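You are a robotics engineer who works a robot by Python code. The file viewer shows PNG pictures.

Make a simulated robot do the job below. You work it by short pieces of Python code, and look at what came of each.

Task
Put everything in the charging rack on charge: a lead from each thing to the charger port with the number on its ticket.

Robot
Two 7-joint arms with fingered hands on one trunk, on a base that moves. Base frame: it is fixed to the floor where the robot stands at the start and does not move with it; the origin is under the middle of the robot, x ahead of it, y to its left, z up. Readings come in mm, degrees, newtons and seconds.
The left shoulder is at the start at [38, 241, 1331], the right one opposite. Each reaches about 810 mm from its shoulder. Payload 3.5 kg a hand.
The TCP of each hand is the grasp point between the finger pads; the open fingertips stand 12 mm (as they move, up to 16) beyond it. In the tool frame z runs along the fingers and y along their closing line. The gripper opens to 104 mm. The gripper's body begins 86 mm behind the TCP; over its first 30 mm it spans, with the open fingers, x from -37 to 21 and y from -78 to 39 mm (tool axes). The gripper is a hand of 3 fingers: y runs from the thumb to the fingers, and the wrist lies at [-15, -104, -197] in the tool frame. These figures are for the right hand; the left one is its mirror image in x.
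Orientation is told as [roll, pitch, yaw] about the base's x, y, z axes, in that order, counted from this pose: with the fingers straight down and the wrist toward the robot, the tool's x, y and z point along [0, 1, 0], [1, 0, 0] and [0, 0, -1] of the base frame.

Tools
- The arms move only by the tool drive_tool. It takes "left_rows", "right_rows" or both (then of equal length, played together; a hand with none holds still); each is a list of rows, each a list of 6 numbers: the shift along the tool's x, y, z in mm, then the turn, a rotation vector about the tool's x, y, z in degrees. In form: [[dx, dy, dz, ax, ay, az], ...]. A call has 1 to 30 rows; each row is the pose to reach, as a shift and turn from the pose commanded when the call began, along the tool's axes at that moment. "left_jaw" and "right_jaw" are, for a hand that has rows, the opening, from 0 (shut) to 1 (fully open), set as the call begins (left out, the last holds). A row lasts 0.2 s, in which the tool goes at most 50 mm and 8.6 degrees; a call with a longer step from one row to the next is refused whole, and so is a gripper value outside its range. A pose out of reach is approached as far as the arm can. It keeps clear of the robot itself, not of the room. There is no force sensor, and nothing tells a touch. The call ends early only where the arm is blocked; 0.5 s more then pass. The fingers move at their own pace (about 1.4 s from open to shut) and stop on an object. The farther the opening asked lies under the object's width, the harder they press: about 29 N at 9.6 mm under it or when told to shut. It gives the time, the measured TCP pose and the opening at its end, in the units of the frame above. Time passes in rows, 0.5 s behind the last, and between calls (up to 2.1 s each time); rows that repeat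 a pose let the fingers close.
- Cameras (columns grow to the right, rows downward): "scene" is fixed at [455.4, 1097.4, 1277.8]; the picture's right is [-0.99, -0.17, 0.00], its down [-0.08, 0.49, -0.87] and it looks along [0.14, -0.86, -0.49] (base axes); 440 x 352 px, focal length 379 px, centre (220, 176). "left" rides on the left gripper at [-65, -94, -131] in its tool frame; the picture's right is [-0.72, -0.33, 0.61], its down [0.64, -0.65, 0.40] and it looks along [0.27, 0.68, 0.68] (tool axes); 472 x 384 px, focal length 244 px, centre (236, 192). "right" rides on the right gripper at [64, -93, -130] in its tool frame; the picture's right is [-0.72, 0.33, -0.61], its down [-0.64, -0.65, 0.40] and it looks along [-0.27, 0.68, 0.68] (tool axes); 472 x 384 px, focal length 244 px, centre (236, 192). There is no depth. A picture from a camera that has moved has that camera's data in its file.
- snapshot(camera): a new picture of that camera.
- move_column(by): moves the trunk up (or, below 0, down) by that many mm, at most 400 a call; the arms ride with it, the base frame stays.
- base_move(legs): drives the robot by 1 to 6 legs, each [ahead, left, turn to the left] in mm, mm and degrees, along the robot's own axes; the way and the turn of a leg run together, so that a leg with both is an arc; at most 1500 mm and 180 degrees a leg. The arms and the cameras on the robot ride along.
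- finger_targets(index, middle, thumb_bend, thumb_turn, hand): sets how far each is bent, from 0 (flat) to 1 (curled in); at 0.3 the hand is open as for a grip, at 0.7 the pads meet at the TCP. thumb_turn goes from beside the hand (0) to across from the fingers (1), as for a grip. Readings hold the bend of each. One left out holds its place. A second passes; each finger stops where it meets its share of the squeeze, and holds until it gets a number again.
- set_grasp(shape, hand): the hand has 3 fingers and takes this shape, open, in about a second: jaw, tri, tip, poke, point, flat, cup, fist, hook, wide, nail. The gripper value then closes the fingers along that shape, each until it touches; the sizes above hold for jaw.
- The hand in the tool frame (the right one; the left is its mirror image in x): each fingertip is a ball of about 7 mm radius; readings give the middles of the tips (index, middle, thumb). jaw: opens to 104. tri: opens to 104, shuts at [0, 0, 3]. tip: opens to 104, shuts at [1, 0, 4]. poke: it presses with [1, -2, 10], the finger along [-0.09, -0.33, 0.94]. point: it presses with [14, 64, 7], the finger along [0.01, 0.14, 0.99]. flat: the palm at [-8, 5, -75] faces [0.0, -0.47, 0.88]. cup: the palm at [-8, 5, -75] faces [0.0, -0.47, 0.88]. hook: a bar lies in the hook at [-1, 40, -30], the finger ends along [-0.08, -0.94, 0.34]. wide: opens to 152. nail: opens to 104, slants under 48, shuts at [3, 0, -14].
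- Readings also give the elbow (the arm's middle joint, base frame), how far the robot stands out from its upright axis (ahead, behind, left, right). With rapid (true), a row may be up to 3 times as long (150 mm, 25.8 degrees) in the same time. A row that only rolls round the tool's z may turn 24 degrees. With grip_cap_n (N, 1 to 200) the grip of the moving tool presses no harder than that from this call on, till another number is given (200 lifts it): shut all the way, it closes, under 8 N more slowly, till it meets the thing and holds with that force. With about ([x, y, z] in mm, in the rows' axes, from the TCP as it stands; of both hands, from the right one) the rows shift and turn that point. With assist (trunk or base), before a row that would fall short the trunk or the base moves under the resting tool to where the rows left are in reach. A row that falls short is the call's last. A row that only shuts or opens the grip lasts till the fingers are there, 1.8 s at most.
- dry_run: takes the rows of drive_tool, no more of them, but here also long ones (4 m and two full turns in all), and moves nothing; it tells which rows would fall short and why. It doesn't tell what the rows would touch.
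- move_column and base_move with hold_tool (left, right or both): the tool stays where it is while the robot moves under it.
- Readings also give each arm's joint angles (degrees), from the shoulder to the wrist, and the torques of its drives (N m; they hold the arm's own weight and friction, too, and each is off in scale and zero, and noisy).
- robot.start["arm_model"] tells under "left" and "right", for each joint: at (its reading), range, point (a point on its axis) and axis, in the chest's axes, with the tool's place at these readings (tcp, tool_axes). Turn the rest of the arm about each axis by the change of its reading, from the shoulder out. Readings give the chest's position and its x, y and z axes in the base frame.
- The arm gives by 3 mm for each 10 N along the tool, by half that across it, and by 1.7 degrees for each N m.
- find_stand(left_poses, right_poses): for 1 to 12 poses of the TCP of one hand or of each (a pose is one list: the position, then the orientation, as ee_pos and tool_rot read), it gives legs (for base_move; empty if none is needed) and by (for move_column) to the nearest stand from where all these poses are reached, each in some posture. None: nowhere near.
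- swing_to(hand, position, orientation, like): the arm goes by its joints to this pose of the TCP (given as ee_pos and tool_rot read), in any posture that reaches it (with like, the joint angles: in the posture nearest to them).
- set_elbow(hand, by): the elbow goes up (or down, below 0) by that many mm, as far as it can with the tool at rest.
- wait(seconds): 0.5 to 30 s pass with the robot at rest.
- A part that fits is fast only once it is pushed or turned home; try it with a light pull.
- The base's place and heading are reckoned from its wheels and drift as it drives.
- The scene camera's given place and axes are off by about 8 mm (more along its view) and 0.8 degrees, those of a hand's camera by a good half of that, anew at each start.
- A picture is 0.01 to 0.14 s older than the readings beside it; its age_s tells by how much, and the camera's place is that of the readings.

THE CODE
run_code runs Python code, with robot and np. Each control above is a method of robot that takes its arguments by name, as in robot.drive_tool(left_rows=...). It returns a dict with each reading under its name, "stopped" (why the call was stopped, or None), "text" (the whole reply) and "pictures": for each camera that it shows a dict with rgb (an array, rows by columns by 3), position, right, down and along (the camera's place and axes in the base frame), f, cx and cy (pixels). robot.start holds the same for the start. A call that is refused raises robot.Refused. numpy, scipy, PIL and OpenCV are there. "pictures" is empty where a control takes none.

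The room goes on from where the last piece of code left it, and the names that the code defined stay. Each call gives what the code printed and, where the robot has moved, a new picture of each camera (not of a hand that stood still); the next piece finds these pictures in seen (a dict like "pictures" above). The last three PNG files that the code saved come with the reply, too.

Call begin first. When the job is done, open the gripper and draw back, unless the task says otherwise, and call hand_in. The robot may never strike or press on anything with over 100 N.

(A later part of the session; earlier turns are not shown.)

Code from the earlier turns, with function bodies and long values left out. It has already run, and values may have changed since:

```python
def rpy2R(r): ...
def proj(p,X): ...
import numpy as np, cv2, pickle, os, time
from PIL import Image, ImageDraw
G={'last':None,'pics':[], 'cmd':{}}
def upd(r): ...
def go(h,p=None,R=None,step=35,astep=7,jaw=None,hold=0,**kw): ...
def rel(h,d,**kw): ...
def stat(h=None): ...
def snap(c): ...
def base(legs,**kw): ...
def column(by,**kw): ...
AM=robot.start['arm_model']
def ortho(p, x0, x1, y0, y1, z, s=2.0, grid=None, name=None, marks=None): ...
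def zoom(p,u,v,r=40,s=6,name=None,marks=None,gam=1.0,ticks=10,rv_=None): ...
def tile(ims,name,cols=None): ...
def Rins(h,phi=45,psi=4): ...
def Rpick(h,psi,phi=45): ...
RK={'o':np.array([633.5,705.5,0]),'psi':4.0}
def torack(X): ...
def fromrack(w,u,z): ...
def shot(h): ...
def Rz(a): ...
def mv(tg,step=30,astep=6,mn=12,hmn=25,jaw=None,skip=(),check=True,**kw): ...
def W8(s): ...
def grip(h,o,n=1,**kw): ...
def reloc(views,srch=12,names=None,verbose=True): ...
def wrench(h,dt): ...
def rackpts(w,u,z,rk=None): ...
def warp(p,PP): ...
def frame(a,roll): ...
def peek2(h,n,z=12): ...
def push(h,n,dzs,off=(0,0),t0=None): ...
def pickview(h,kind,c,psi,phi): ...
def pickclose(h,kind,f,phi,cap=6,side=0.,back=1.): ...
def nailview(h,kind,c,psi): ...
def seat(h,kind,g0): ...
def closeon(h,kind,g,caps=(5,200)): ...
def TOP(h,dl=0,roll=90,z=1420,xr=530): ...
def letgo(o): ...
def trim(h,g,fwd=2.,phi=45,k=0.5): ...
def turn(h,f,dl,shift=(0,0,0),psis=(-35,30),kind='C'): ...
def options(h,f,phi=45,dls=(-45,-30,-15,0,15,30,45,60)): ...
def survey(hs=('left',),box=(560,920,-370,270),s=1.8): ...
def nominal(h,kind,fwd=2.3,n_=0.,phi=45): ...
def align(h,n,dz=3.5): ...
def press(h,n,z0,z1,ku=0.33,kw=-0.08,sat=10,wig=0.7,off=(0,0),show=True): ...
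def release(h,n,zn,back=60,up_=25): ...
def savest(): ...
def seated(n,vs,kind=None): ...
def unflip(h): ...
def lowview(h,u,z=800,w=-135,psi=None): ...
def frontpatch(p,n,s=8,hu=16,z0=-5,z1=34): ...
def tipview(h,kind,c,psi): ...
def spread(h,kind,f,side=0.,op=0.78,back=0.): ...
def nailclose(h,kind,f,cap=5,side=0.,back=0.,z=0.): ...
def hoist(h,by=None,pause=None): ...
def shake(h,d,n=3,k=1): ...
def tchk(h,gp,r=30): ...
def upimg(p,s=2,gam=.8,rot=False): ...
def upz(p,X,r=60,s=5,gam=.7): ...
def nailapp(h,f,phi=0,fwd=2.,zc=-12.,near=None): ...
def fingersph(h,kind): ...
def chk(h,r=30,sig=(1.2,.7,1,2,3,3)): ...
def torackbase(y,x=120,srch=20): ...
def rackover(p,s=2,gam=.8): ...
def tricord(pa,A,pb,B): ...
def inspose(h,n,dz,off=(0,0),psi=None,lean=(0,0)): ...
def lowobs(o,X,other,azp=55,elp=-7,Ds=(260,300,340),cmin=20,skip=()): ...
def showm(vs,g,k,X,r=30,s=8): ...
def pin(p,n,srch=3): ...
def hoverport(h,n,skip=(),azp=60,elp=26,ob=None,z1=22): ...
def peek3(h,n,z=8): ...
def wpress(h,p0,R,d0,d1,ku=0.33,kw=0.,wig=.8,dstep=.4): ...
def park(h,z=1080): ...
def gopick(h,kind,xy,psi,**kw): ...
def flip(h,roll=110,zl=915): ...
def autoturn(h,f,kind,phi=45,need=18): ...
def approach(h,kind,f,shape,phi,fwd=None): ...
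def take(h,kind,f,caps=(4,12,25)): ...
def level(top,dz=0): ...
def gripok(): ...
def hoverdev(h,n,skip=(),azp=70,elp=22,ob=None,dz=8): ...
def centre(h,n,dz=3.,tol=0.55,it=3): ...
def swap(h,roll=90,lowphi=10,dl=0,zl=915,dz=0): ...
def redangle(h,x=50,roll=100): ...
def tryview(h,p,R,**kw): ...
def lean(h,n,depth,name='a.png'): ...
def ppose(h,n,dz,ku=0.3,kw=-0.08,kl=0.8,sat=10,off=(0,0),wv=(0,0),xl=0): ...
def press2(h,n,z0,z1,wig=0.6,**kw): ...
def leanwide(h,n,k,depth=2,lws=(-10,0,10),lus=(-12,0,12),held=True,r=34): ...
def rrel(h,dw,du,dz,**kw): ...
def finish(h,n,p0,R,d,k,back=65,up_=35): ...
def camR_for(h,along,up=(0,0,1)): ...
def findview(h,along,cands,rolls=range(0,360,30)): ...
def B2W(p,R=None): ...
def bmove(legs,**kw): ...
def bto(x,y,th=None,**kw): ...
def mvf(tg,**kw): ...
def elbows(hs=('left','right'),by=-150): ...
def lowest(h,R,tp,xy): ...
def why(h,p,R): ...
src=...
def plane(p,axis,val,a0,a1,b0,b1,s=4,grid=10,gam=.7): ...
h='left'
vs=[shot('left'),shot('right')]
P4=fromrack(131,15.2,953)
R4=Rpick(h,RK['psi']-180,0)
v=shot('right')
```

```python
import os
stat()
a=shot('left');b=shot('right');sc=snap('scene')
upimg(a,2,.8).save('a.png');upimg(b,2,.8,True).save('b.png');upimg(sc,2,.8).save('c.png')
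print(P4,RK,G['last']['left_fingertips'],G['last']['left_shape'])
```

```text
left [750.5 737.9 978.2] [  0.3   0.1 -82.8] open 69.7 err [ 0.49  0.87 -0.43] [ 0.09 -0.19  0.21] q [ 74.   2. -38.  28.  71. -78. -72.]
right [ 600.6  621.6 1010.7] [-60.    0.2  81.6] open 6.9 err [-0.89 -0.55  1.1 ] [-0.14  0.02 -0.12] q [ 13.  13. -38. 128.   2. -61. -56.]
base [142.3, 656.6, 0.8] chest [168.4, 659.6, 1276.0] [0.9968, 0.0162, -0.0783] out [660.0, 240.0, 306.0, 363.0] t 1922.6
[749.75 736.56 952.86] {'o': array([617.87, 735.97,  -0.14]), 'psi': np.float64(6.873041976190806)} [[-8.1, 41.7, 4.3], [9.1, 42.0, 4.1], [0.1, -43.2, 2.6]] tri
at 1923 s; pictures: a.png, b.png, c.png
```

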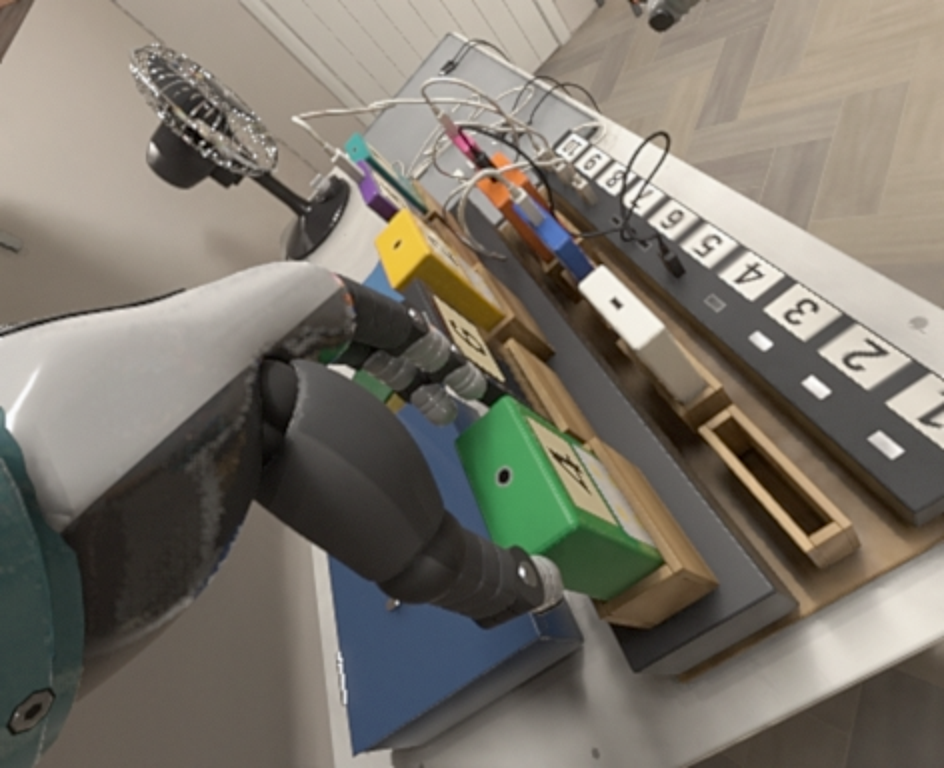

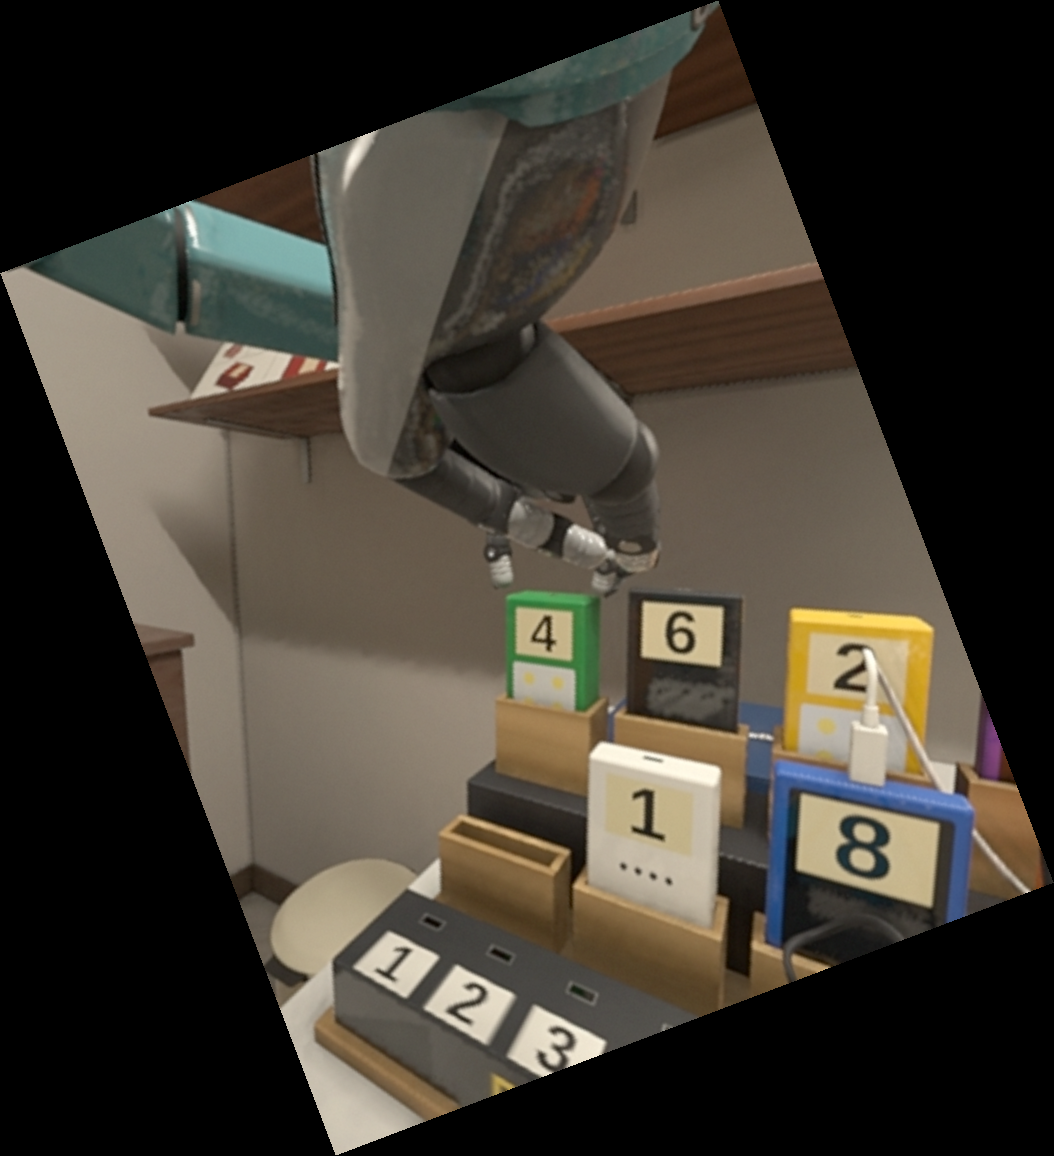

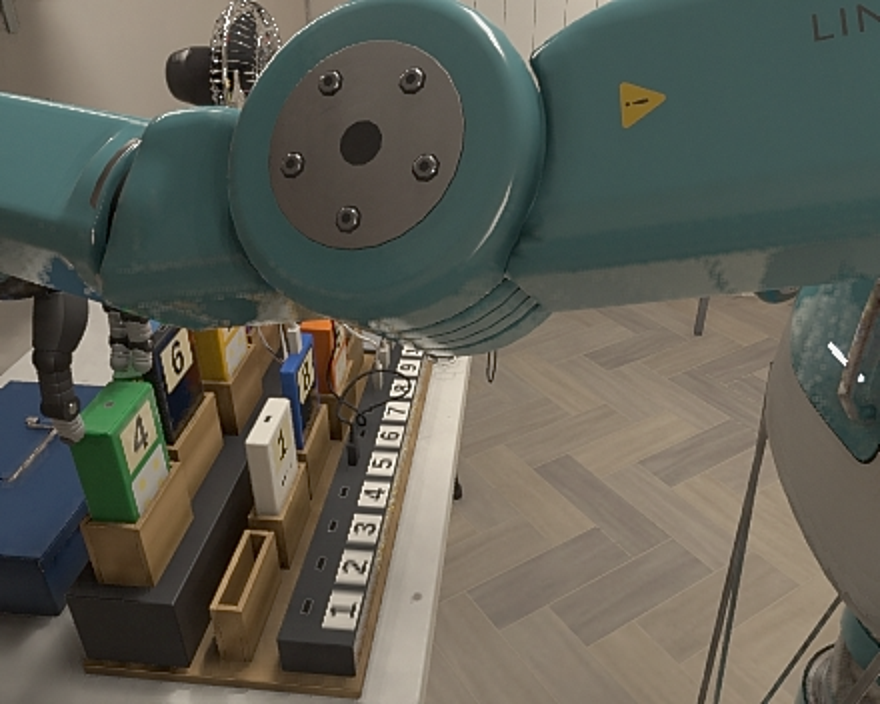

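```python
print(AM['right']['range'])
r=base([[60,0,0]],hold_tool='both');stat()
vs=[shot('left'),shot('right')];reloc(vs,12);print(RK)
P4=fromrack(131,15.2,953);R4=Rpick('left',RK['psi']-180,0)
print(P4,G['cmd']['left'][0]-P4)
tile([plane(vs[1],'w',114,-50,110,870,1020,5,10),plane(vs[0],'z',965,-50,110,80,180,5,10)],'a.png')
```

```text
[[-66.0, 170.0], [-23.0, 147.0], [-147.0, 147.0], [2.0, 144.0], [-164.0, 164.0], [-115.0, 115.0], [-172.0, 172.0]]
left [748.6 739.2 977. ] [  0.3   0.  -82.8] open 69.7 err [0. 0. 0.] [0. 0. 0.] q [ 59.  13. -38.  66.  69. -84. -53.]
right [ 600.9  622.2 1008.2] [-60.    0.2  81.6] open 6.9 err [0. 0. 0.] [0. 0. 0.] q [  3.  15. -42. 138.  -6. -63. -54.]
base [197.5, 660.3, 1.0] chest [228.2, 659.3, 1276.3] [0.9968, 0.0164, -0.0786] out [606.0, 240.0, 365.0, 373.0] t 1924.7
reloc n 9 shift [ 0.6  -0.22  0.01 -1.69] err med/max 0.49 0.77
reloc n 10 shift [-0.09  0.1  -0.02 -0.04] err med/max 0.56 0.84
{'o': array([618.42, 735.85,  -1.87]), 'psi': np.float64(6.859252634876433)}
[750.3  736.41 951.13] [-1.7   2.79 25.87]
at 1925 s; pictures: scene, a.png
```

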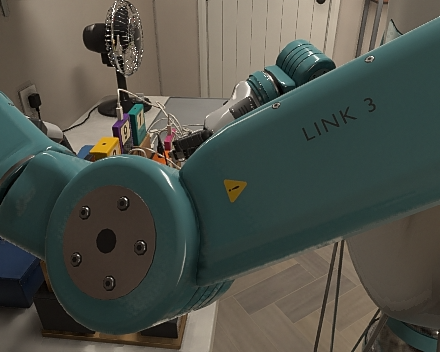

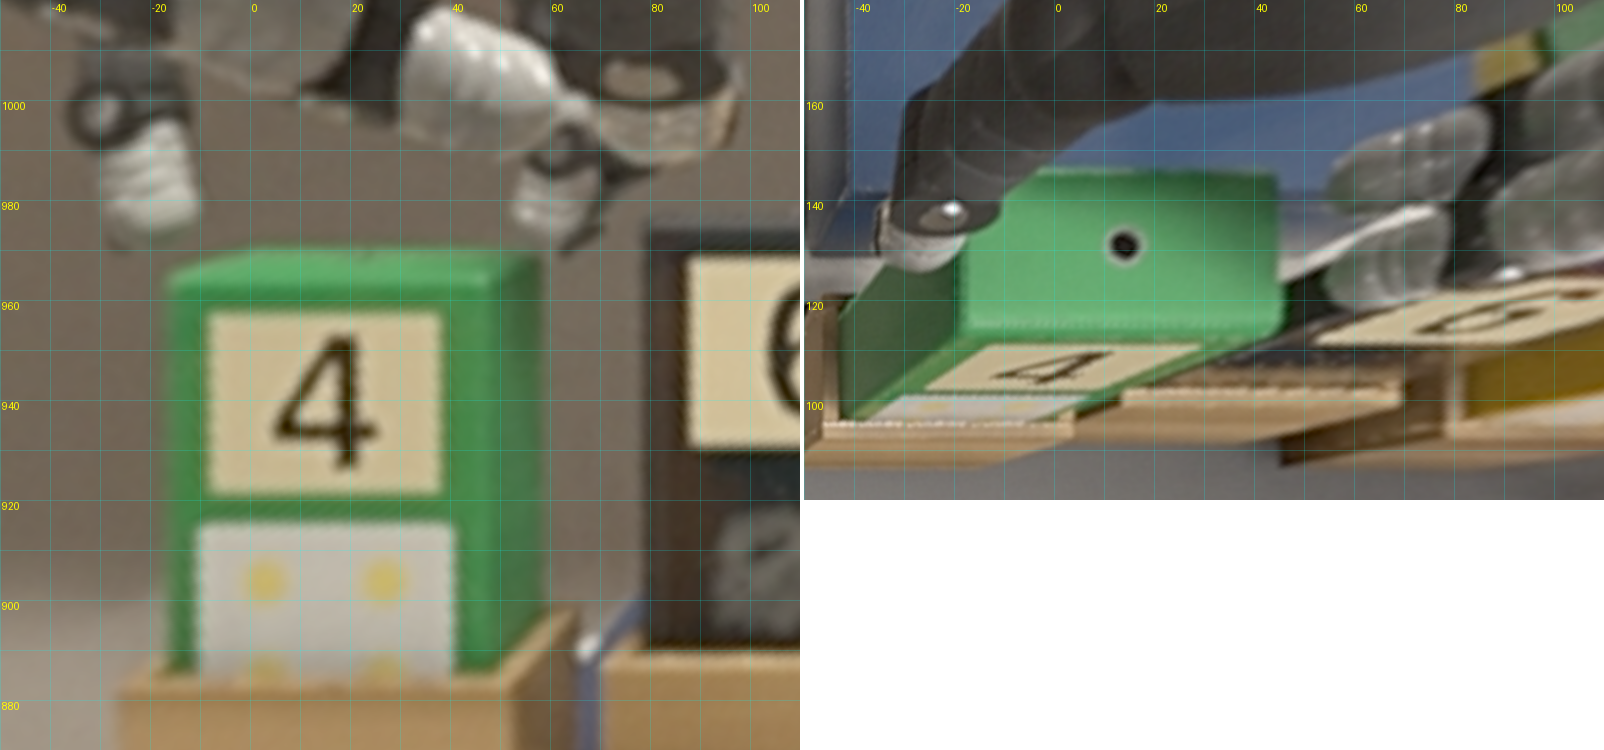

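```python
h='left'
P4=fromrack(131,14.8,953)
go(h,P4+[0,0,26],R4,step=3,jaw=73/104,grip_cap_n=200);W8(.5)
t0=np.array(G['last']['left_joint torques']);G['contact'][h]=True
for dz in (18,12,6,0):
    r=go(h,P4+[0,0,dz],R4,step=3);F=wrench(h,np.array(r['left_joint torques'])-t0);print(dz,(G['meas'][h][0]-G['cmd'][h][0]).round(1),F.round(0),r['left_fingertips'])
    if (G['meas'][h][0]-G['cmd'][h][0])[2]>2.8: break
vs=[shot('left'),shot('right')]
tile([plane(vs[1],'w',131,-50,110,900,1020,5,10),plane(vs[0],'z',950,-50,110,80,180,5,10)],'a.png')
```

```text
18 [ 0.3  0.5 -0.2] [0. 1. 2.] [[-7.9, 42.8, 4.5], [8.2, 43.4, 3.8], [-0.5, -43.8, 3.1]]
12 [-0.5  1.8 -0.8] [-0.  3.  1.] [[-7.9, 42.8, 4.5], [8.2, 43.4, 3.8], [-0.5, -43.8, 3.1]]
6 [0.9 1.2 0.6] [3. 2. 2.] [[-7.9, 42.8, 4.5], [8.2, 43.4, 3.8], [-0.5, -43.8, 3.1]]
0 [0.9 1.4 1.8] [4. 3. 2.] [[-7.9, 42.8, 4.5], [10.0, 44.8, 4.4], [-0.5, -43.8, 3.1]]
at 1929 s; pictures: scene, left, a.png
```

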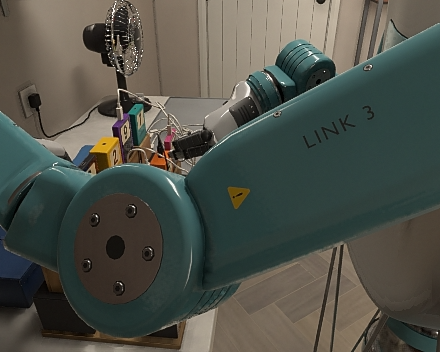

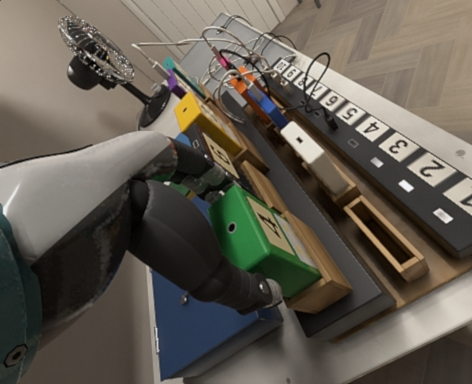

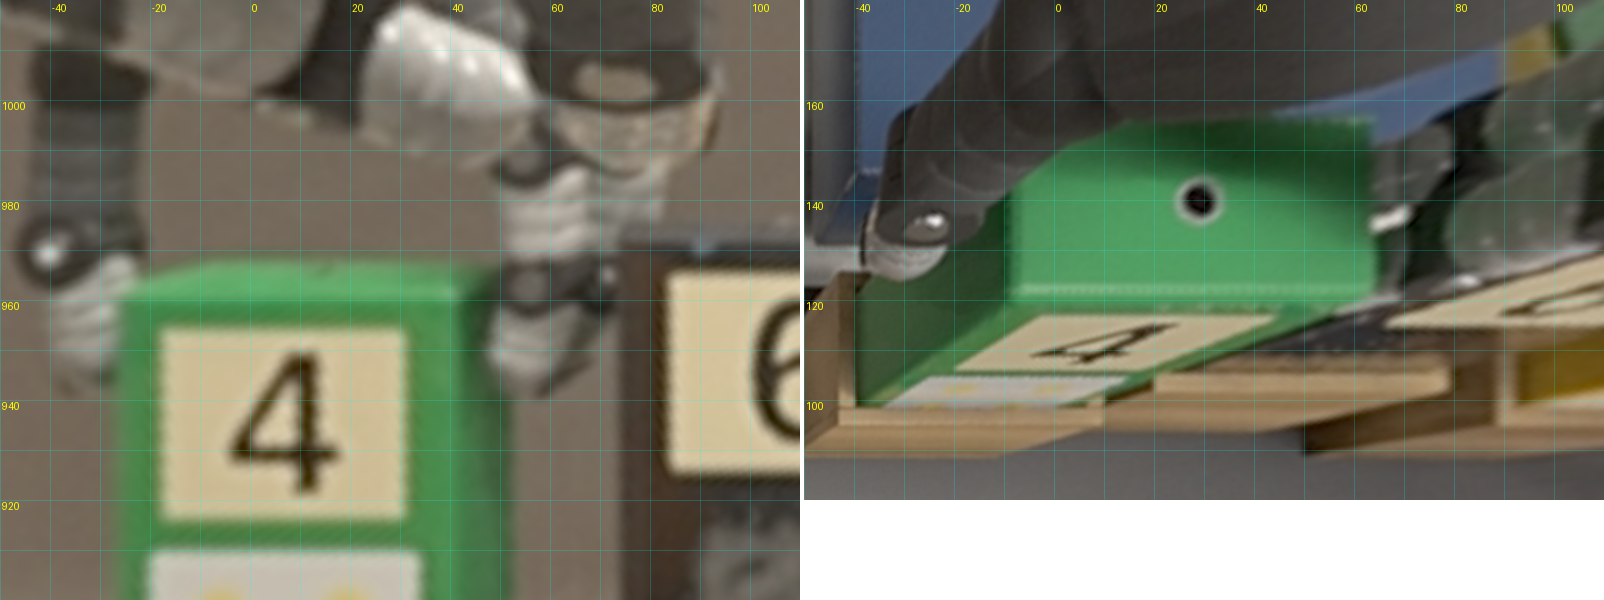

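```python
for cap in (6,15,29):
    r=grip(h,0.0,grip_cap_n=cap);W8(.5);print(cap,G['last']['left_opening'],G['last']['left_fingertips'],(G['meas'][h][0]-G['cmd'][h][0]).round(1))
T4=G['meas'][h];print('grasp pose in rack',torack(G['cmd'][h][0]),torack(T4[0]))
v0=[shot('left'),shot('right')]
t0=np.array(G['last']['left_joint torques'])
for dz in (5,15):
    r=go(h,P4+[0,0,dz],R4,step=3);F=wrench(h,np.array(r['left_joint torques'])-t0);print(dz,(G['meas'][h][0]-G['cmd'][h][0]).round(1),F.round(1),r['left_fingertips'])
vs=[shot('left'),shot('right')]
tile([plane(v0[1],'w',114,-50,110,860,1020,5,10),plane(vs[1],'w',114,-50,110,860,1020,5,10)],'a.png')
```

```text
6 61.7 [[-8.9, 38.0, 4.7], [8.5, 37.9, 4.1], [-0.1, -37.9, 3.4]] [ 0.8  0.3 -0.6]
15 60.0 [[-8.5, 37.3, 3.3], [9.4, 37.1, 4.8], [-0.1, -37.9, 3.4]] [ 0.9 -0.  -0.3]
29 54.6 [[-7.9, 36.4, 4.1], [9.4, 37.1, 4.8], [0.0, -37.6, 3.1]] [ 0.8  0.2 -0.4]
grasp pose in rack [131.   14.8 953. ] [131.87  14.71 952.57]
5 [-0.2 -0.9 -0.8] [ 0.3 -1.3 -3.7] [[-7.9, 36.4, 4.1], [9.4, 37.1, 4.8], [0.0, -37.6, 3.1]]
15 [-0.6  1.   0.8] [ 0.3 -1.6 -3.6] [[-7.9, 36.4, 4.1], [9.4, 37.1, 4.8], [0.0, -37.6, 3.1]]
at 1935 s; pictures: scene, left, a.png
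```

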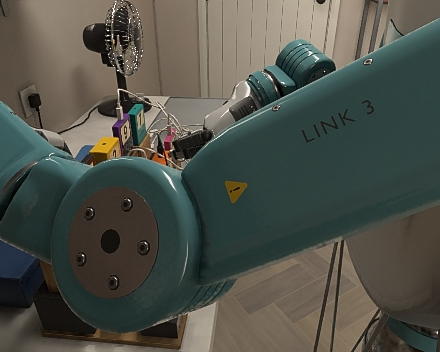

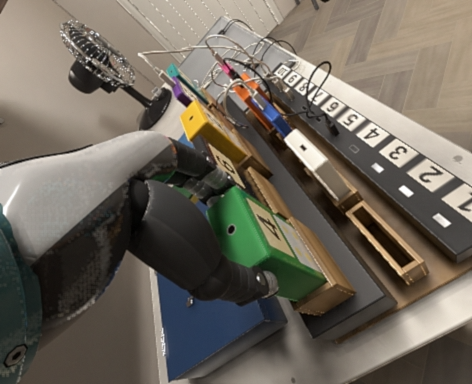

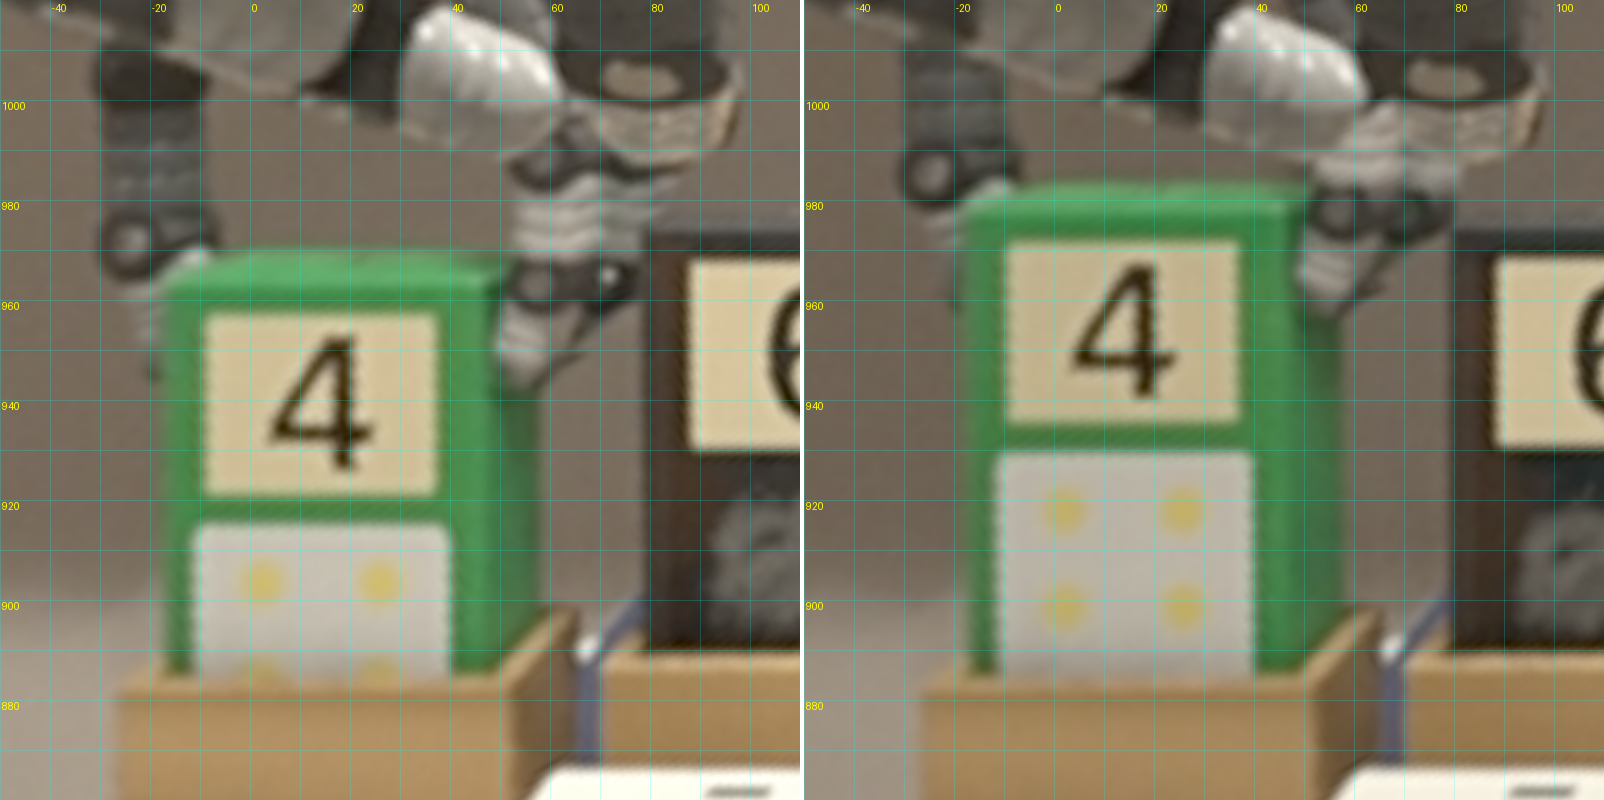

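```python
a0=vs[0];b0=vs[1]
W8(30);W8(30)
vs=[shot('left'),shot('right')];print(G['last']['left_fingertips'],G['last']['left_opening'])
def shift_between(p,q,box):
    x0,y0,x1,y1=box;A=cv2.cvtColor(np.asarray(p['rgb']).astype(np.uint8),cv2.COLOR_RGB2GRAY).astype(np.float32);B=cv2.cvtColor(np.asarray(q['rgb']).astype(np.uint8),cv2.COLOR_RGB2GRAY).astype(np.float32)
    w=np.eye(2,3,dtype=np.float32);w[0,2]=x0;w[1,2]=y0
    cc,w=cv2.findTransformECC(A[y0:y1,x0:x1],B,w,cv2.MOTION_TRANSLATION,(3,100,1e-5),None,3);return round(cc,3),(w[:,2]-[x0,y0]).round(2)
u,v=proj(b0,fromrack(114,14.8,953));print(shift_between(b0,vs[1],(int(u)-14,int(v)-14,int(u)+14,int(v)+14)))
print(shift_between(a0,vs[0],(220,205,300,275)),shift_between(v0[0],vs[0],(220,205,300,275)))
tile([zoom(v0[0],250,245,70,4),zoom(a0,250,245,70,4),zoom(vs[0],250,245,70,4)],'a.png')
```

```text
[[-9.2, 36.1, 4.5], [9.4, 37.1, 4.8], [-1.2, -37.8, 3.5]] 52.4
(0.996, array([-0.23, -0.11]))
(0.991, array([ 0.64, -0.46])) (0.971, array([ 0.87, -0.26]))
at 1995 s; pictures: scene, a.png
```

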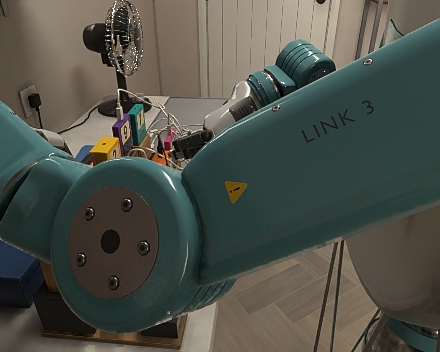

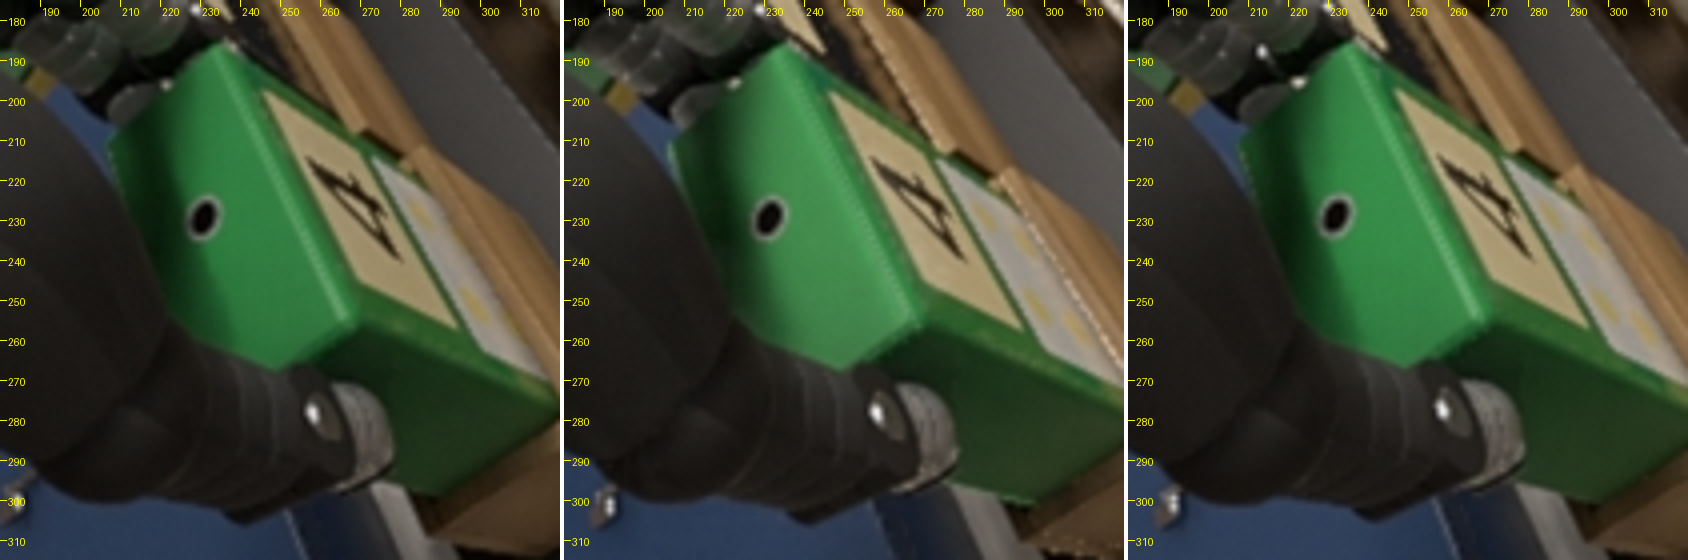

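```python
open('/workdir/notes.txt','a').write('\nborrowed d4 (left tri, TCP at rack(131,14.8,953), R4) t=1995; no creep.\n')
REF4={'left0':v0[0],'right0':v0[1]}
for dz in (35,55,75,95):
    r=go(h,P4+[0,0,dz],R4,step=5);F=wrench(h,np.array(r['left_joint torques'])-t0);print(dz,(G['meas'][h][0]-G['cmd'][h][0]).round(1),F.round(1),r['left_fingertips'])
G['contact'][h]=False
vs=[shot('left'),shot('right')];REF4['up']=vs;REF4['upT']=torack(G['cmd'][h][0])
tile([plane(vs[1],'w',114,-50,110,860,1080,4,10),upimg(vs[0],2)],'a.png')
```

```text
35 [-1.   0.3 -0.4] [ 0.1 -1.1 -3.7] [[-9.2, 36.1, 4.5], [9.4, 37.1, 4.8], [-1.2, -37.8, 3.5]]
55 [-0.4 -0.8 -0.1] [-0.1 -1.3 -3.2] [[-9.2, 36.1, 4.5], [9.4, 37.1, 4.8], [-1.2, -37.8, 3.5]]
75 [-0.8 -0.  -0.7] [-0.6 -1.4 -3.1] [[-9.2, 36.1, 4.5], [9.4, 37.1, 4.8], [-1.2, -37.8, 3.5]]
95 [ 0.6 -0.4  0.8] [-1.4 -0.2 -3.2] [[-9.2, 36.1, 4.5], [9.4, 37.1, 4.8], [-1.2, -37.8, 3.5]]
at 2000 s; pictures: scene, left, a.png
```

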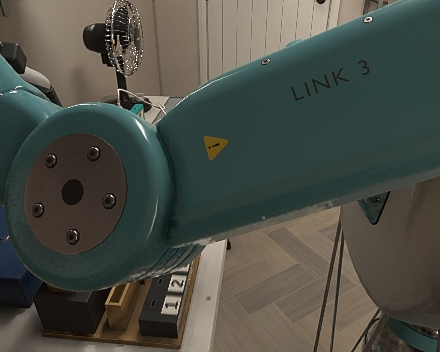

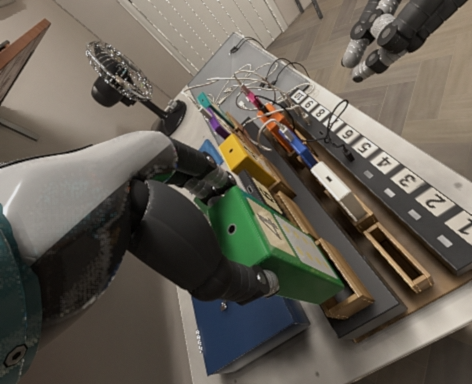

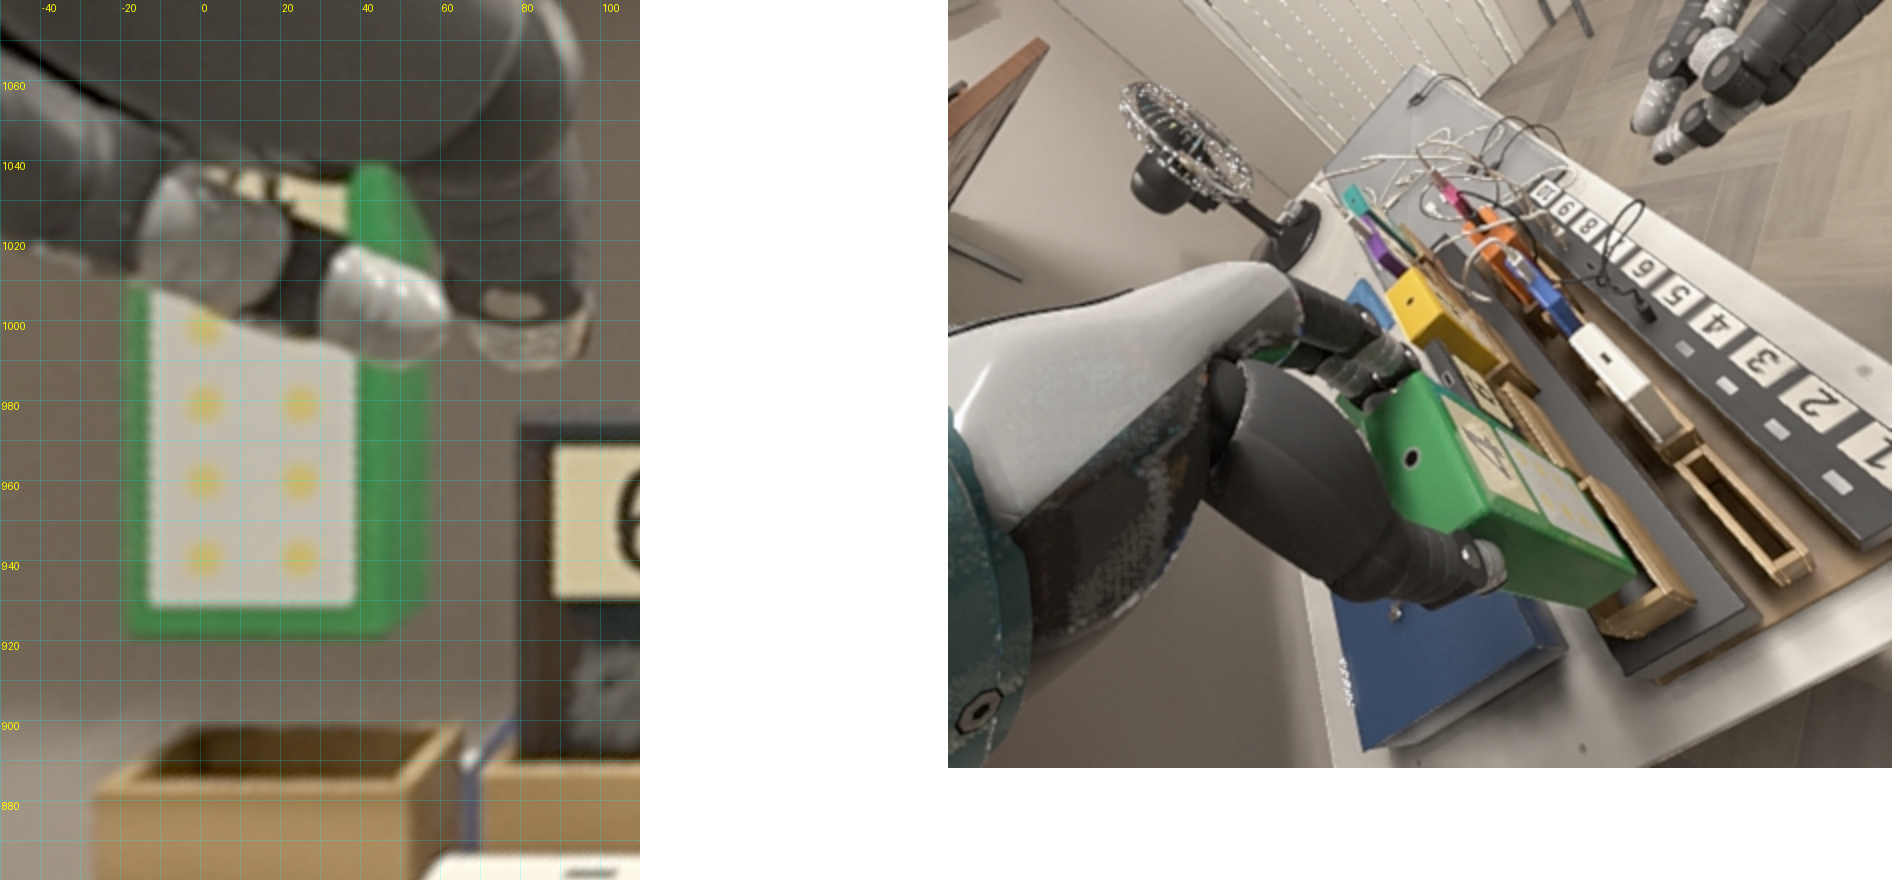

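```python
D4Z=126.5
rel('left',[0,0,25],step=8)
bto(112,660)
mv({'right':(B2W([430,-200,1040]),Rpick('right',135,20))},step=20)
mv({'left':(B2W([450,170,1050]),rpy2R([0,0,-30]))},step=15,astep=4)
bto(60,660)
mv({'left':B2W([345,200,930],rpy2R([0,0,0])),'right':B2W([335,-200,890],rpy2R([0,0,0]))},step=15,astep=5)
elbows();stat();print(G['last']['left_fingertips'])
```

```text
out [408.0, 240.0, 321.0, 381.0] [62.6, 930.4, 974.6] [55.0, 344.5, 990.3]
left [397.7 872.6 930.2] [-0.1  0.1  0.9] open 52.4 err [0. 0. 0.] [0. 0. 0.] q [ -9.   6.  -8. 143.  -2. -93.  10.]
right [394.4 470.4 891.4] [0.1 0.3 1.3] open 6.9 err [0. 0. 0.] [0. 0. 0.] q [-13.  16. -15. 139.  -3. -83.  22.]
base [56.6, 664.4, 1.1] chest [90.2, 662.6, 1277.0] [0.9968, 0.0174, -0.0784] out [408.0, 240.0, 321.0, 381.0] t 2015.8
[[-8.5, 35.7, 4.6], [9.2, 35.6, 3.6], [-0.2, -37.9, 3.1]]
at 2016 s; pictures: scene, right, left
```

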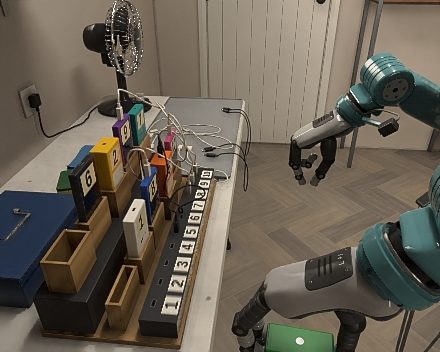

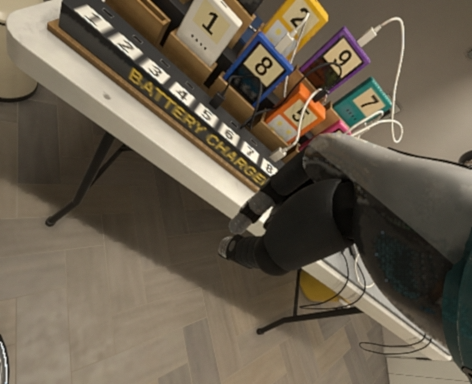

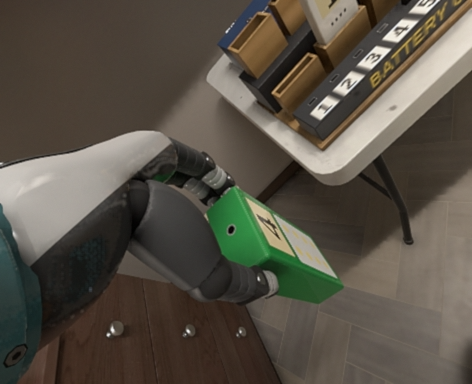

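```python
bto(85,660,45)
print(G['last']['stands out'],G['last']['left_elbow'],G['last']['right_elbow'])
mvf({'left':[B2W([310,240,780],rpy2R([0,0,15])),B2W([270,290,620],rpy2R([0,0,35]))],'right':[B2W([300,-190,780],rpy2R([0,0,10])),B2W([270,-170,600],rpy2R([0,0,20]))]},step=18,astep=5)
elbows();stat();print(G['last']['left_fingertips'])
```

```text
[408.0, 240.0, 321.0, 381.0] [-93.9, 851.0, 977.3] [306.5, 422.3, 989.7]
out [325.0, 240.0, 357.0, 377.0] [-145.7, 840.0, 990.3] [299.0, 426.5, 983.3]
left [  76.3 1053.5  619.3] [-0.2  0.3 79.3] open 52.1 err [0. 0. 0.] [0. 0. 0.] q [-18.  12. -14.  82. -38. -40.  79.]
right [399.4 726.6 599.8] [ 0.   0.1 64.6] open 6.9 err [0. 0. 0.] [0. 0. 0.] q [-12.  15. -27.  76.  -5. -17.  16.]
base [87.3, 658.2, 44.7] chest [110.5, 677.9, 1276.6] [0.7104, 0.6994, -0.0783] out [325.0, 240.0, 357.0, 377.0] t 2024.0
[[-9.0, 36.0, 3.8], [9.1, 36.9, 4.2], [-0.2, -37.9, 3.1]]
at 2024 s; pictures: scene, right, left
```

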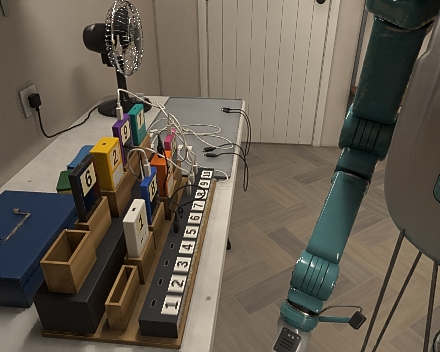

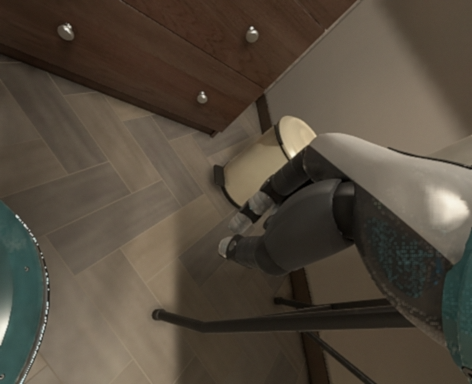

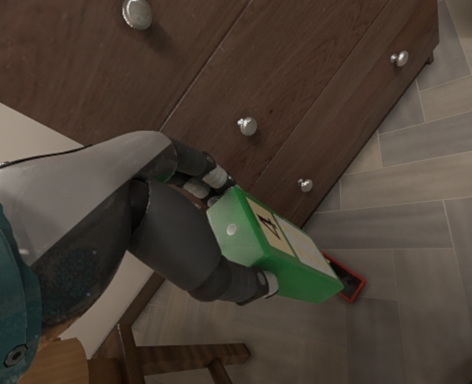

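```python
for by in (-130,-110):
    column(by);l=G['last'];print(l['chest position'],l['stands out'],l['left_elbow'],l['right_elbow'],l['left_ee_pos'],l['right_ee_pos'],l['left_tool_rot'])
elbows();stat()
```

```text
[135.6, 701.9, 1147.2] [325.0, 240.0, 358.0, 361.0] [-141.1, 843.5, 869.5] [289.4, 436.4, 863.2] [76.2, 1052.7, 490.9] [398.9, 726.7, 471.5] [0.0, 0.4, 79.6]
[166.5, 733.1, 1036.8] [325.0, 240.0, 368.0, 349.0] [-134.8, 861.4, 775.9] [285.8, 450.8, 765.4] [76.4, 1053.7, 381.8] [399.0, 726.5, 361.9] [-0.1, 0.4, 79.6]
out [325.0, 240.0, 368.0, 349.0] [-137.9, 861.5, 773.7] [285.8, 450.8, 765.4]
left [  76.5 1053.7  381.4] [-0.1  0.5 79.6] open 52.3 err [0. 0. 0.] [0. 0. 0.] q [-17.  14. -15.  89. -46. -39.  89.]
right [398.9 726.5 361.4] [ 0.3  0.3 64.7] open 6.9 err [0. 0. 0.] [0. 0. 0.] q [-14.  10. -18.  82.  -2. -13.   1.]
base [87.3, 658.2, 44.7] chest [166.6, 733.2, 1036.7] [0.6795, 0.669, -0.3011] out [325.0, 240.0, 368.0, 349.0] t 2029.0
at 2029 s; pictures: scene, right, left
```

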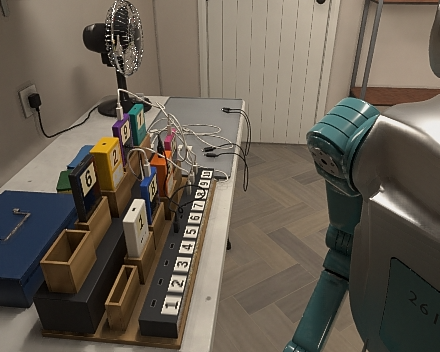

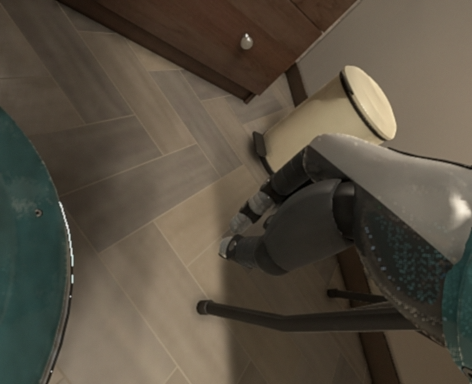

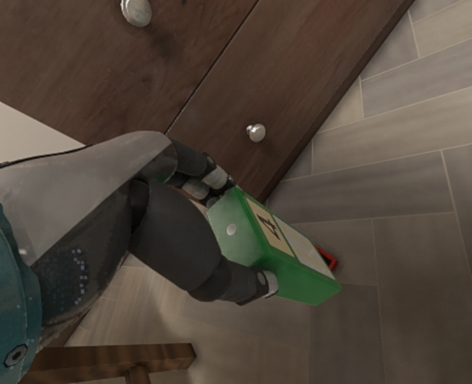

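```python
column(-135);l=G['last'];print(l['chest position'],l['stands out'],l['left_elbow'],l['right_elbow'],l['left_ee_pos'],l['right_ee_pos'],l['left_tool_rot'])
mvf({'right':(np.array([350,900,300.]),rpy2R([0,-20,105]))},step=20,astep=5)
elbows(('right',));stat()
a=shot('left');b=shot('right')
PHB=np.array([53,1121.5,6.5]);PHT=np.array([27,1270,6.5])
print(proj(b,PHB),proj(b,PHT))
upimg(b,2,.7,True).save('a.png');upimg(a,2,.7).save('b.png')
```

```text
[212.5, 776.9, 905.9] [351.0, 240.0, 356.0, 336.0] [-113.6, 870.5, 665.5] [295.8, 472.1, 649.6] [76.7, 1052.8, 250.0] [399.8, 727.2, 232.0] [-0.1, 0.0, 79.6]
out [388.0, 240.0, 356.0, 382.0] [-114.6, 868.3, 662.5] [387.0, 517.8, 610.1]
left [  76.8 1053.2  249.6] [-0.1  0.1 79.6] open 52.2 err [0. 0. 0.] [0. 0. 0.] q [-16.  12. -12.  90. -57. -34.  97.]
right [348.6 899.9 298.4] [  0.1 -20.2 105.3] open 6.9 err [0. 0. 0.] [0. 0. 0.] q [  9.  16. -38.  85.  76. -18. -86.]
base [87.3, 658.2, 44.7] chest [212.5, 777.6, 904.5] [0.6275, 0.6178, -0.474] out [388.0, 240.0, 356.0, 382.0] t 2035.5
[ 68.47 154.18] [113.75 137.82]
at 2036 s; pictures: scene, right, left, a.png, b.png
```

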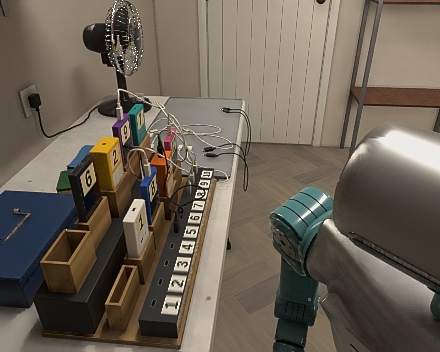

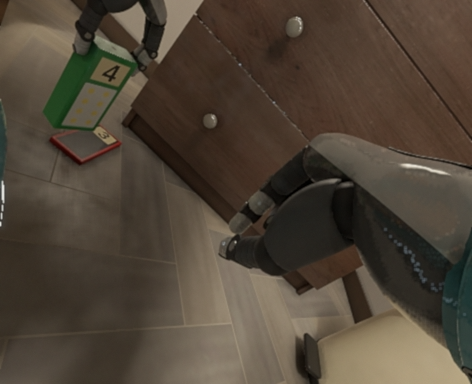

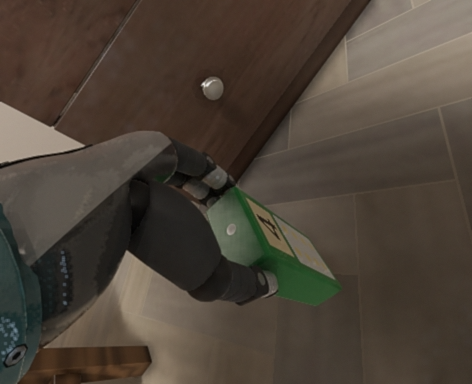

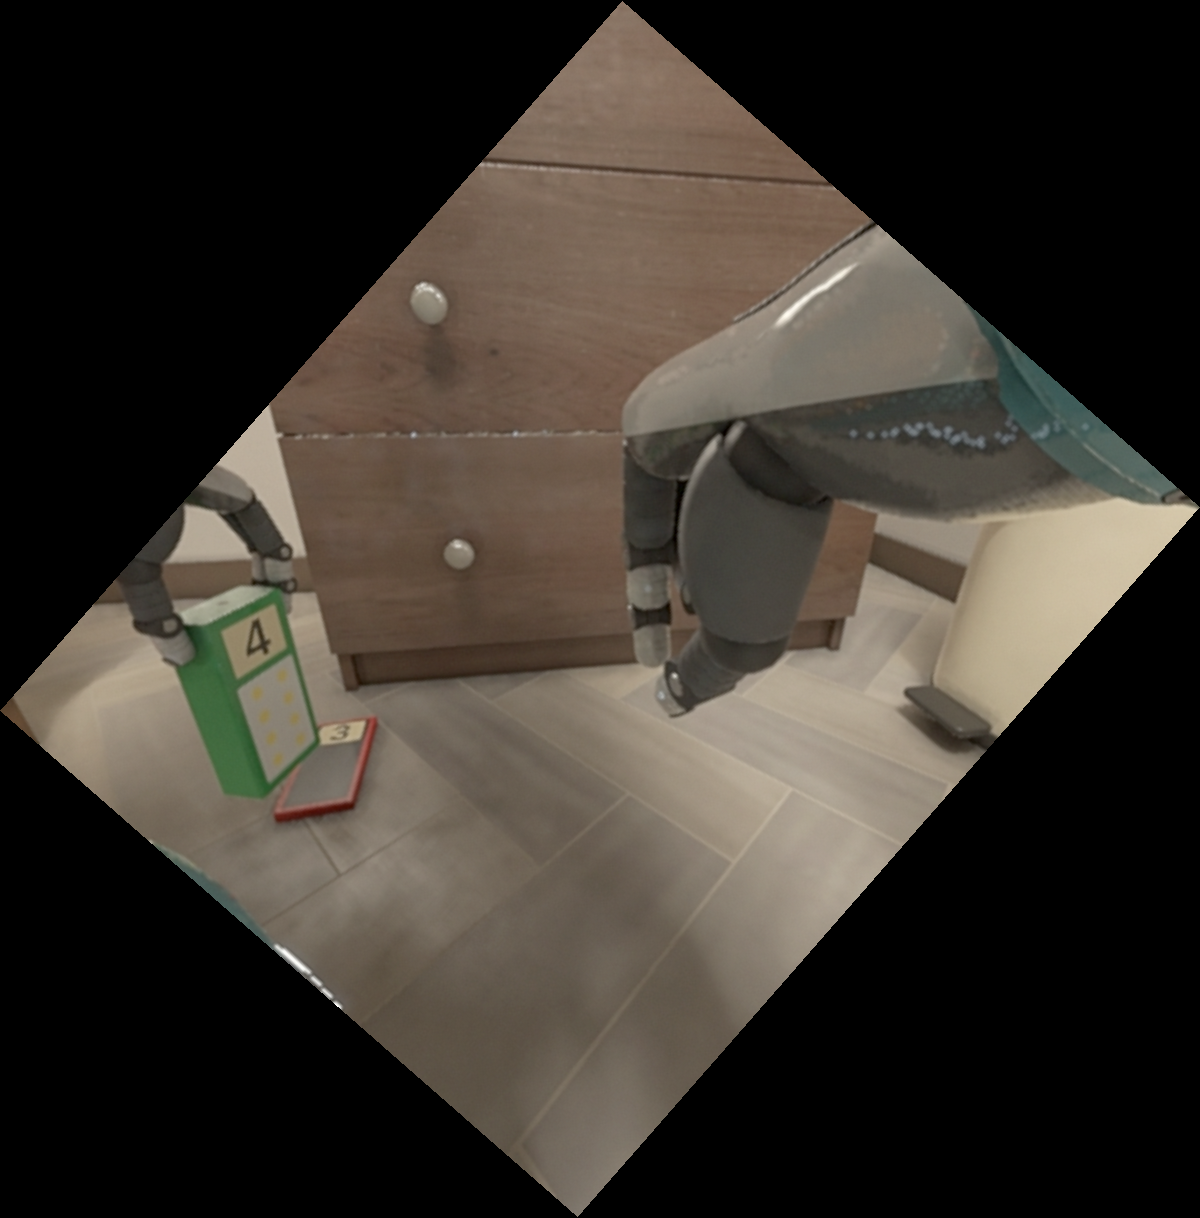

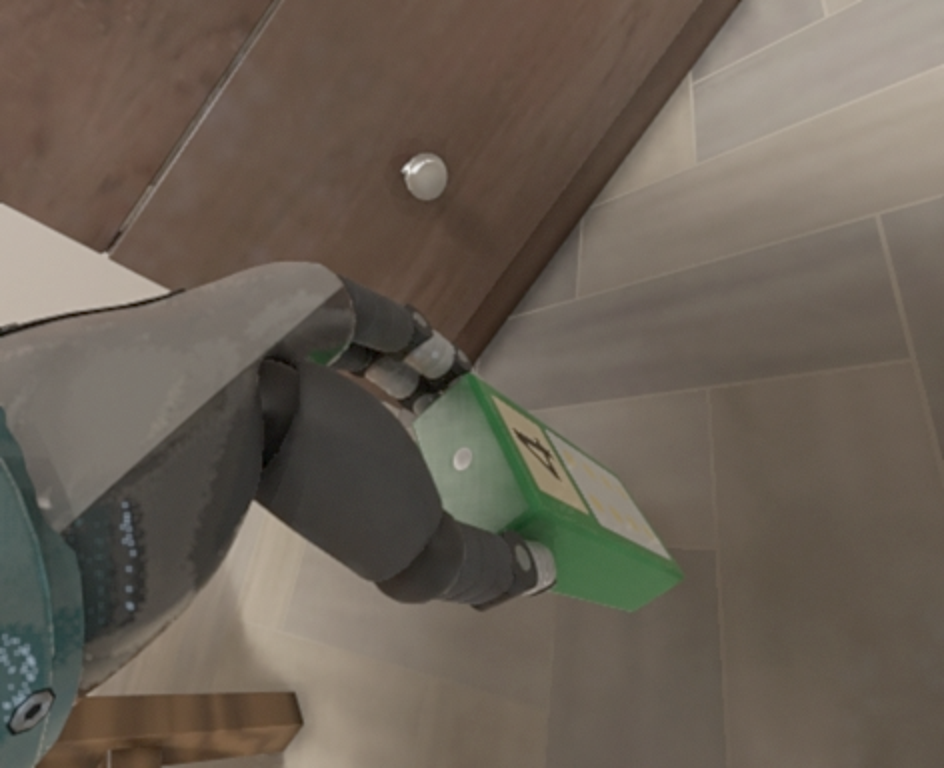

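```python
b0=b
mvf({'right':(np.array([300,1010,290.]),rpy2R([0,-15,128]))},step=20,astep=5)
stat('right');print(G['last']['right_elbow'])
b=shot('right');upimg(b,2,.7,True).save('a.png')
ortho(b0,-80,160,1060,1420,13,3,20,'b.png');ortho(b,-80,160,1060,1420,13,3,20,'c.png')
```

```text
right [ 300.5 1009.   290.6] [ -0.3 -14.9 127.7] open 6.9 err [ 0.13 -0.26  0.15] [ 0.03 -0.07 -0.1 ] q [ 31.  -0. -46.  64.  60. -35. -79.]
[404.0, 654.8, 595.1]
at 2037 s; pictures: scene, right, a.png, b.png, c.png
```

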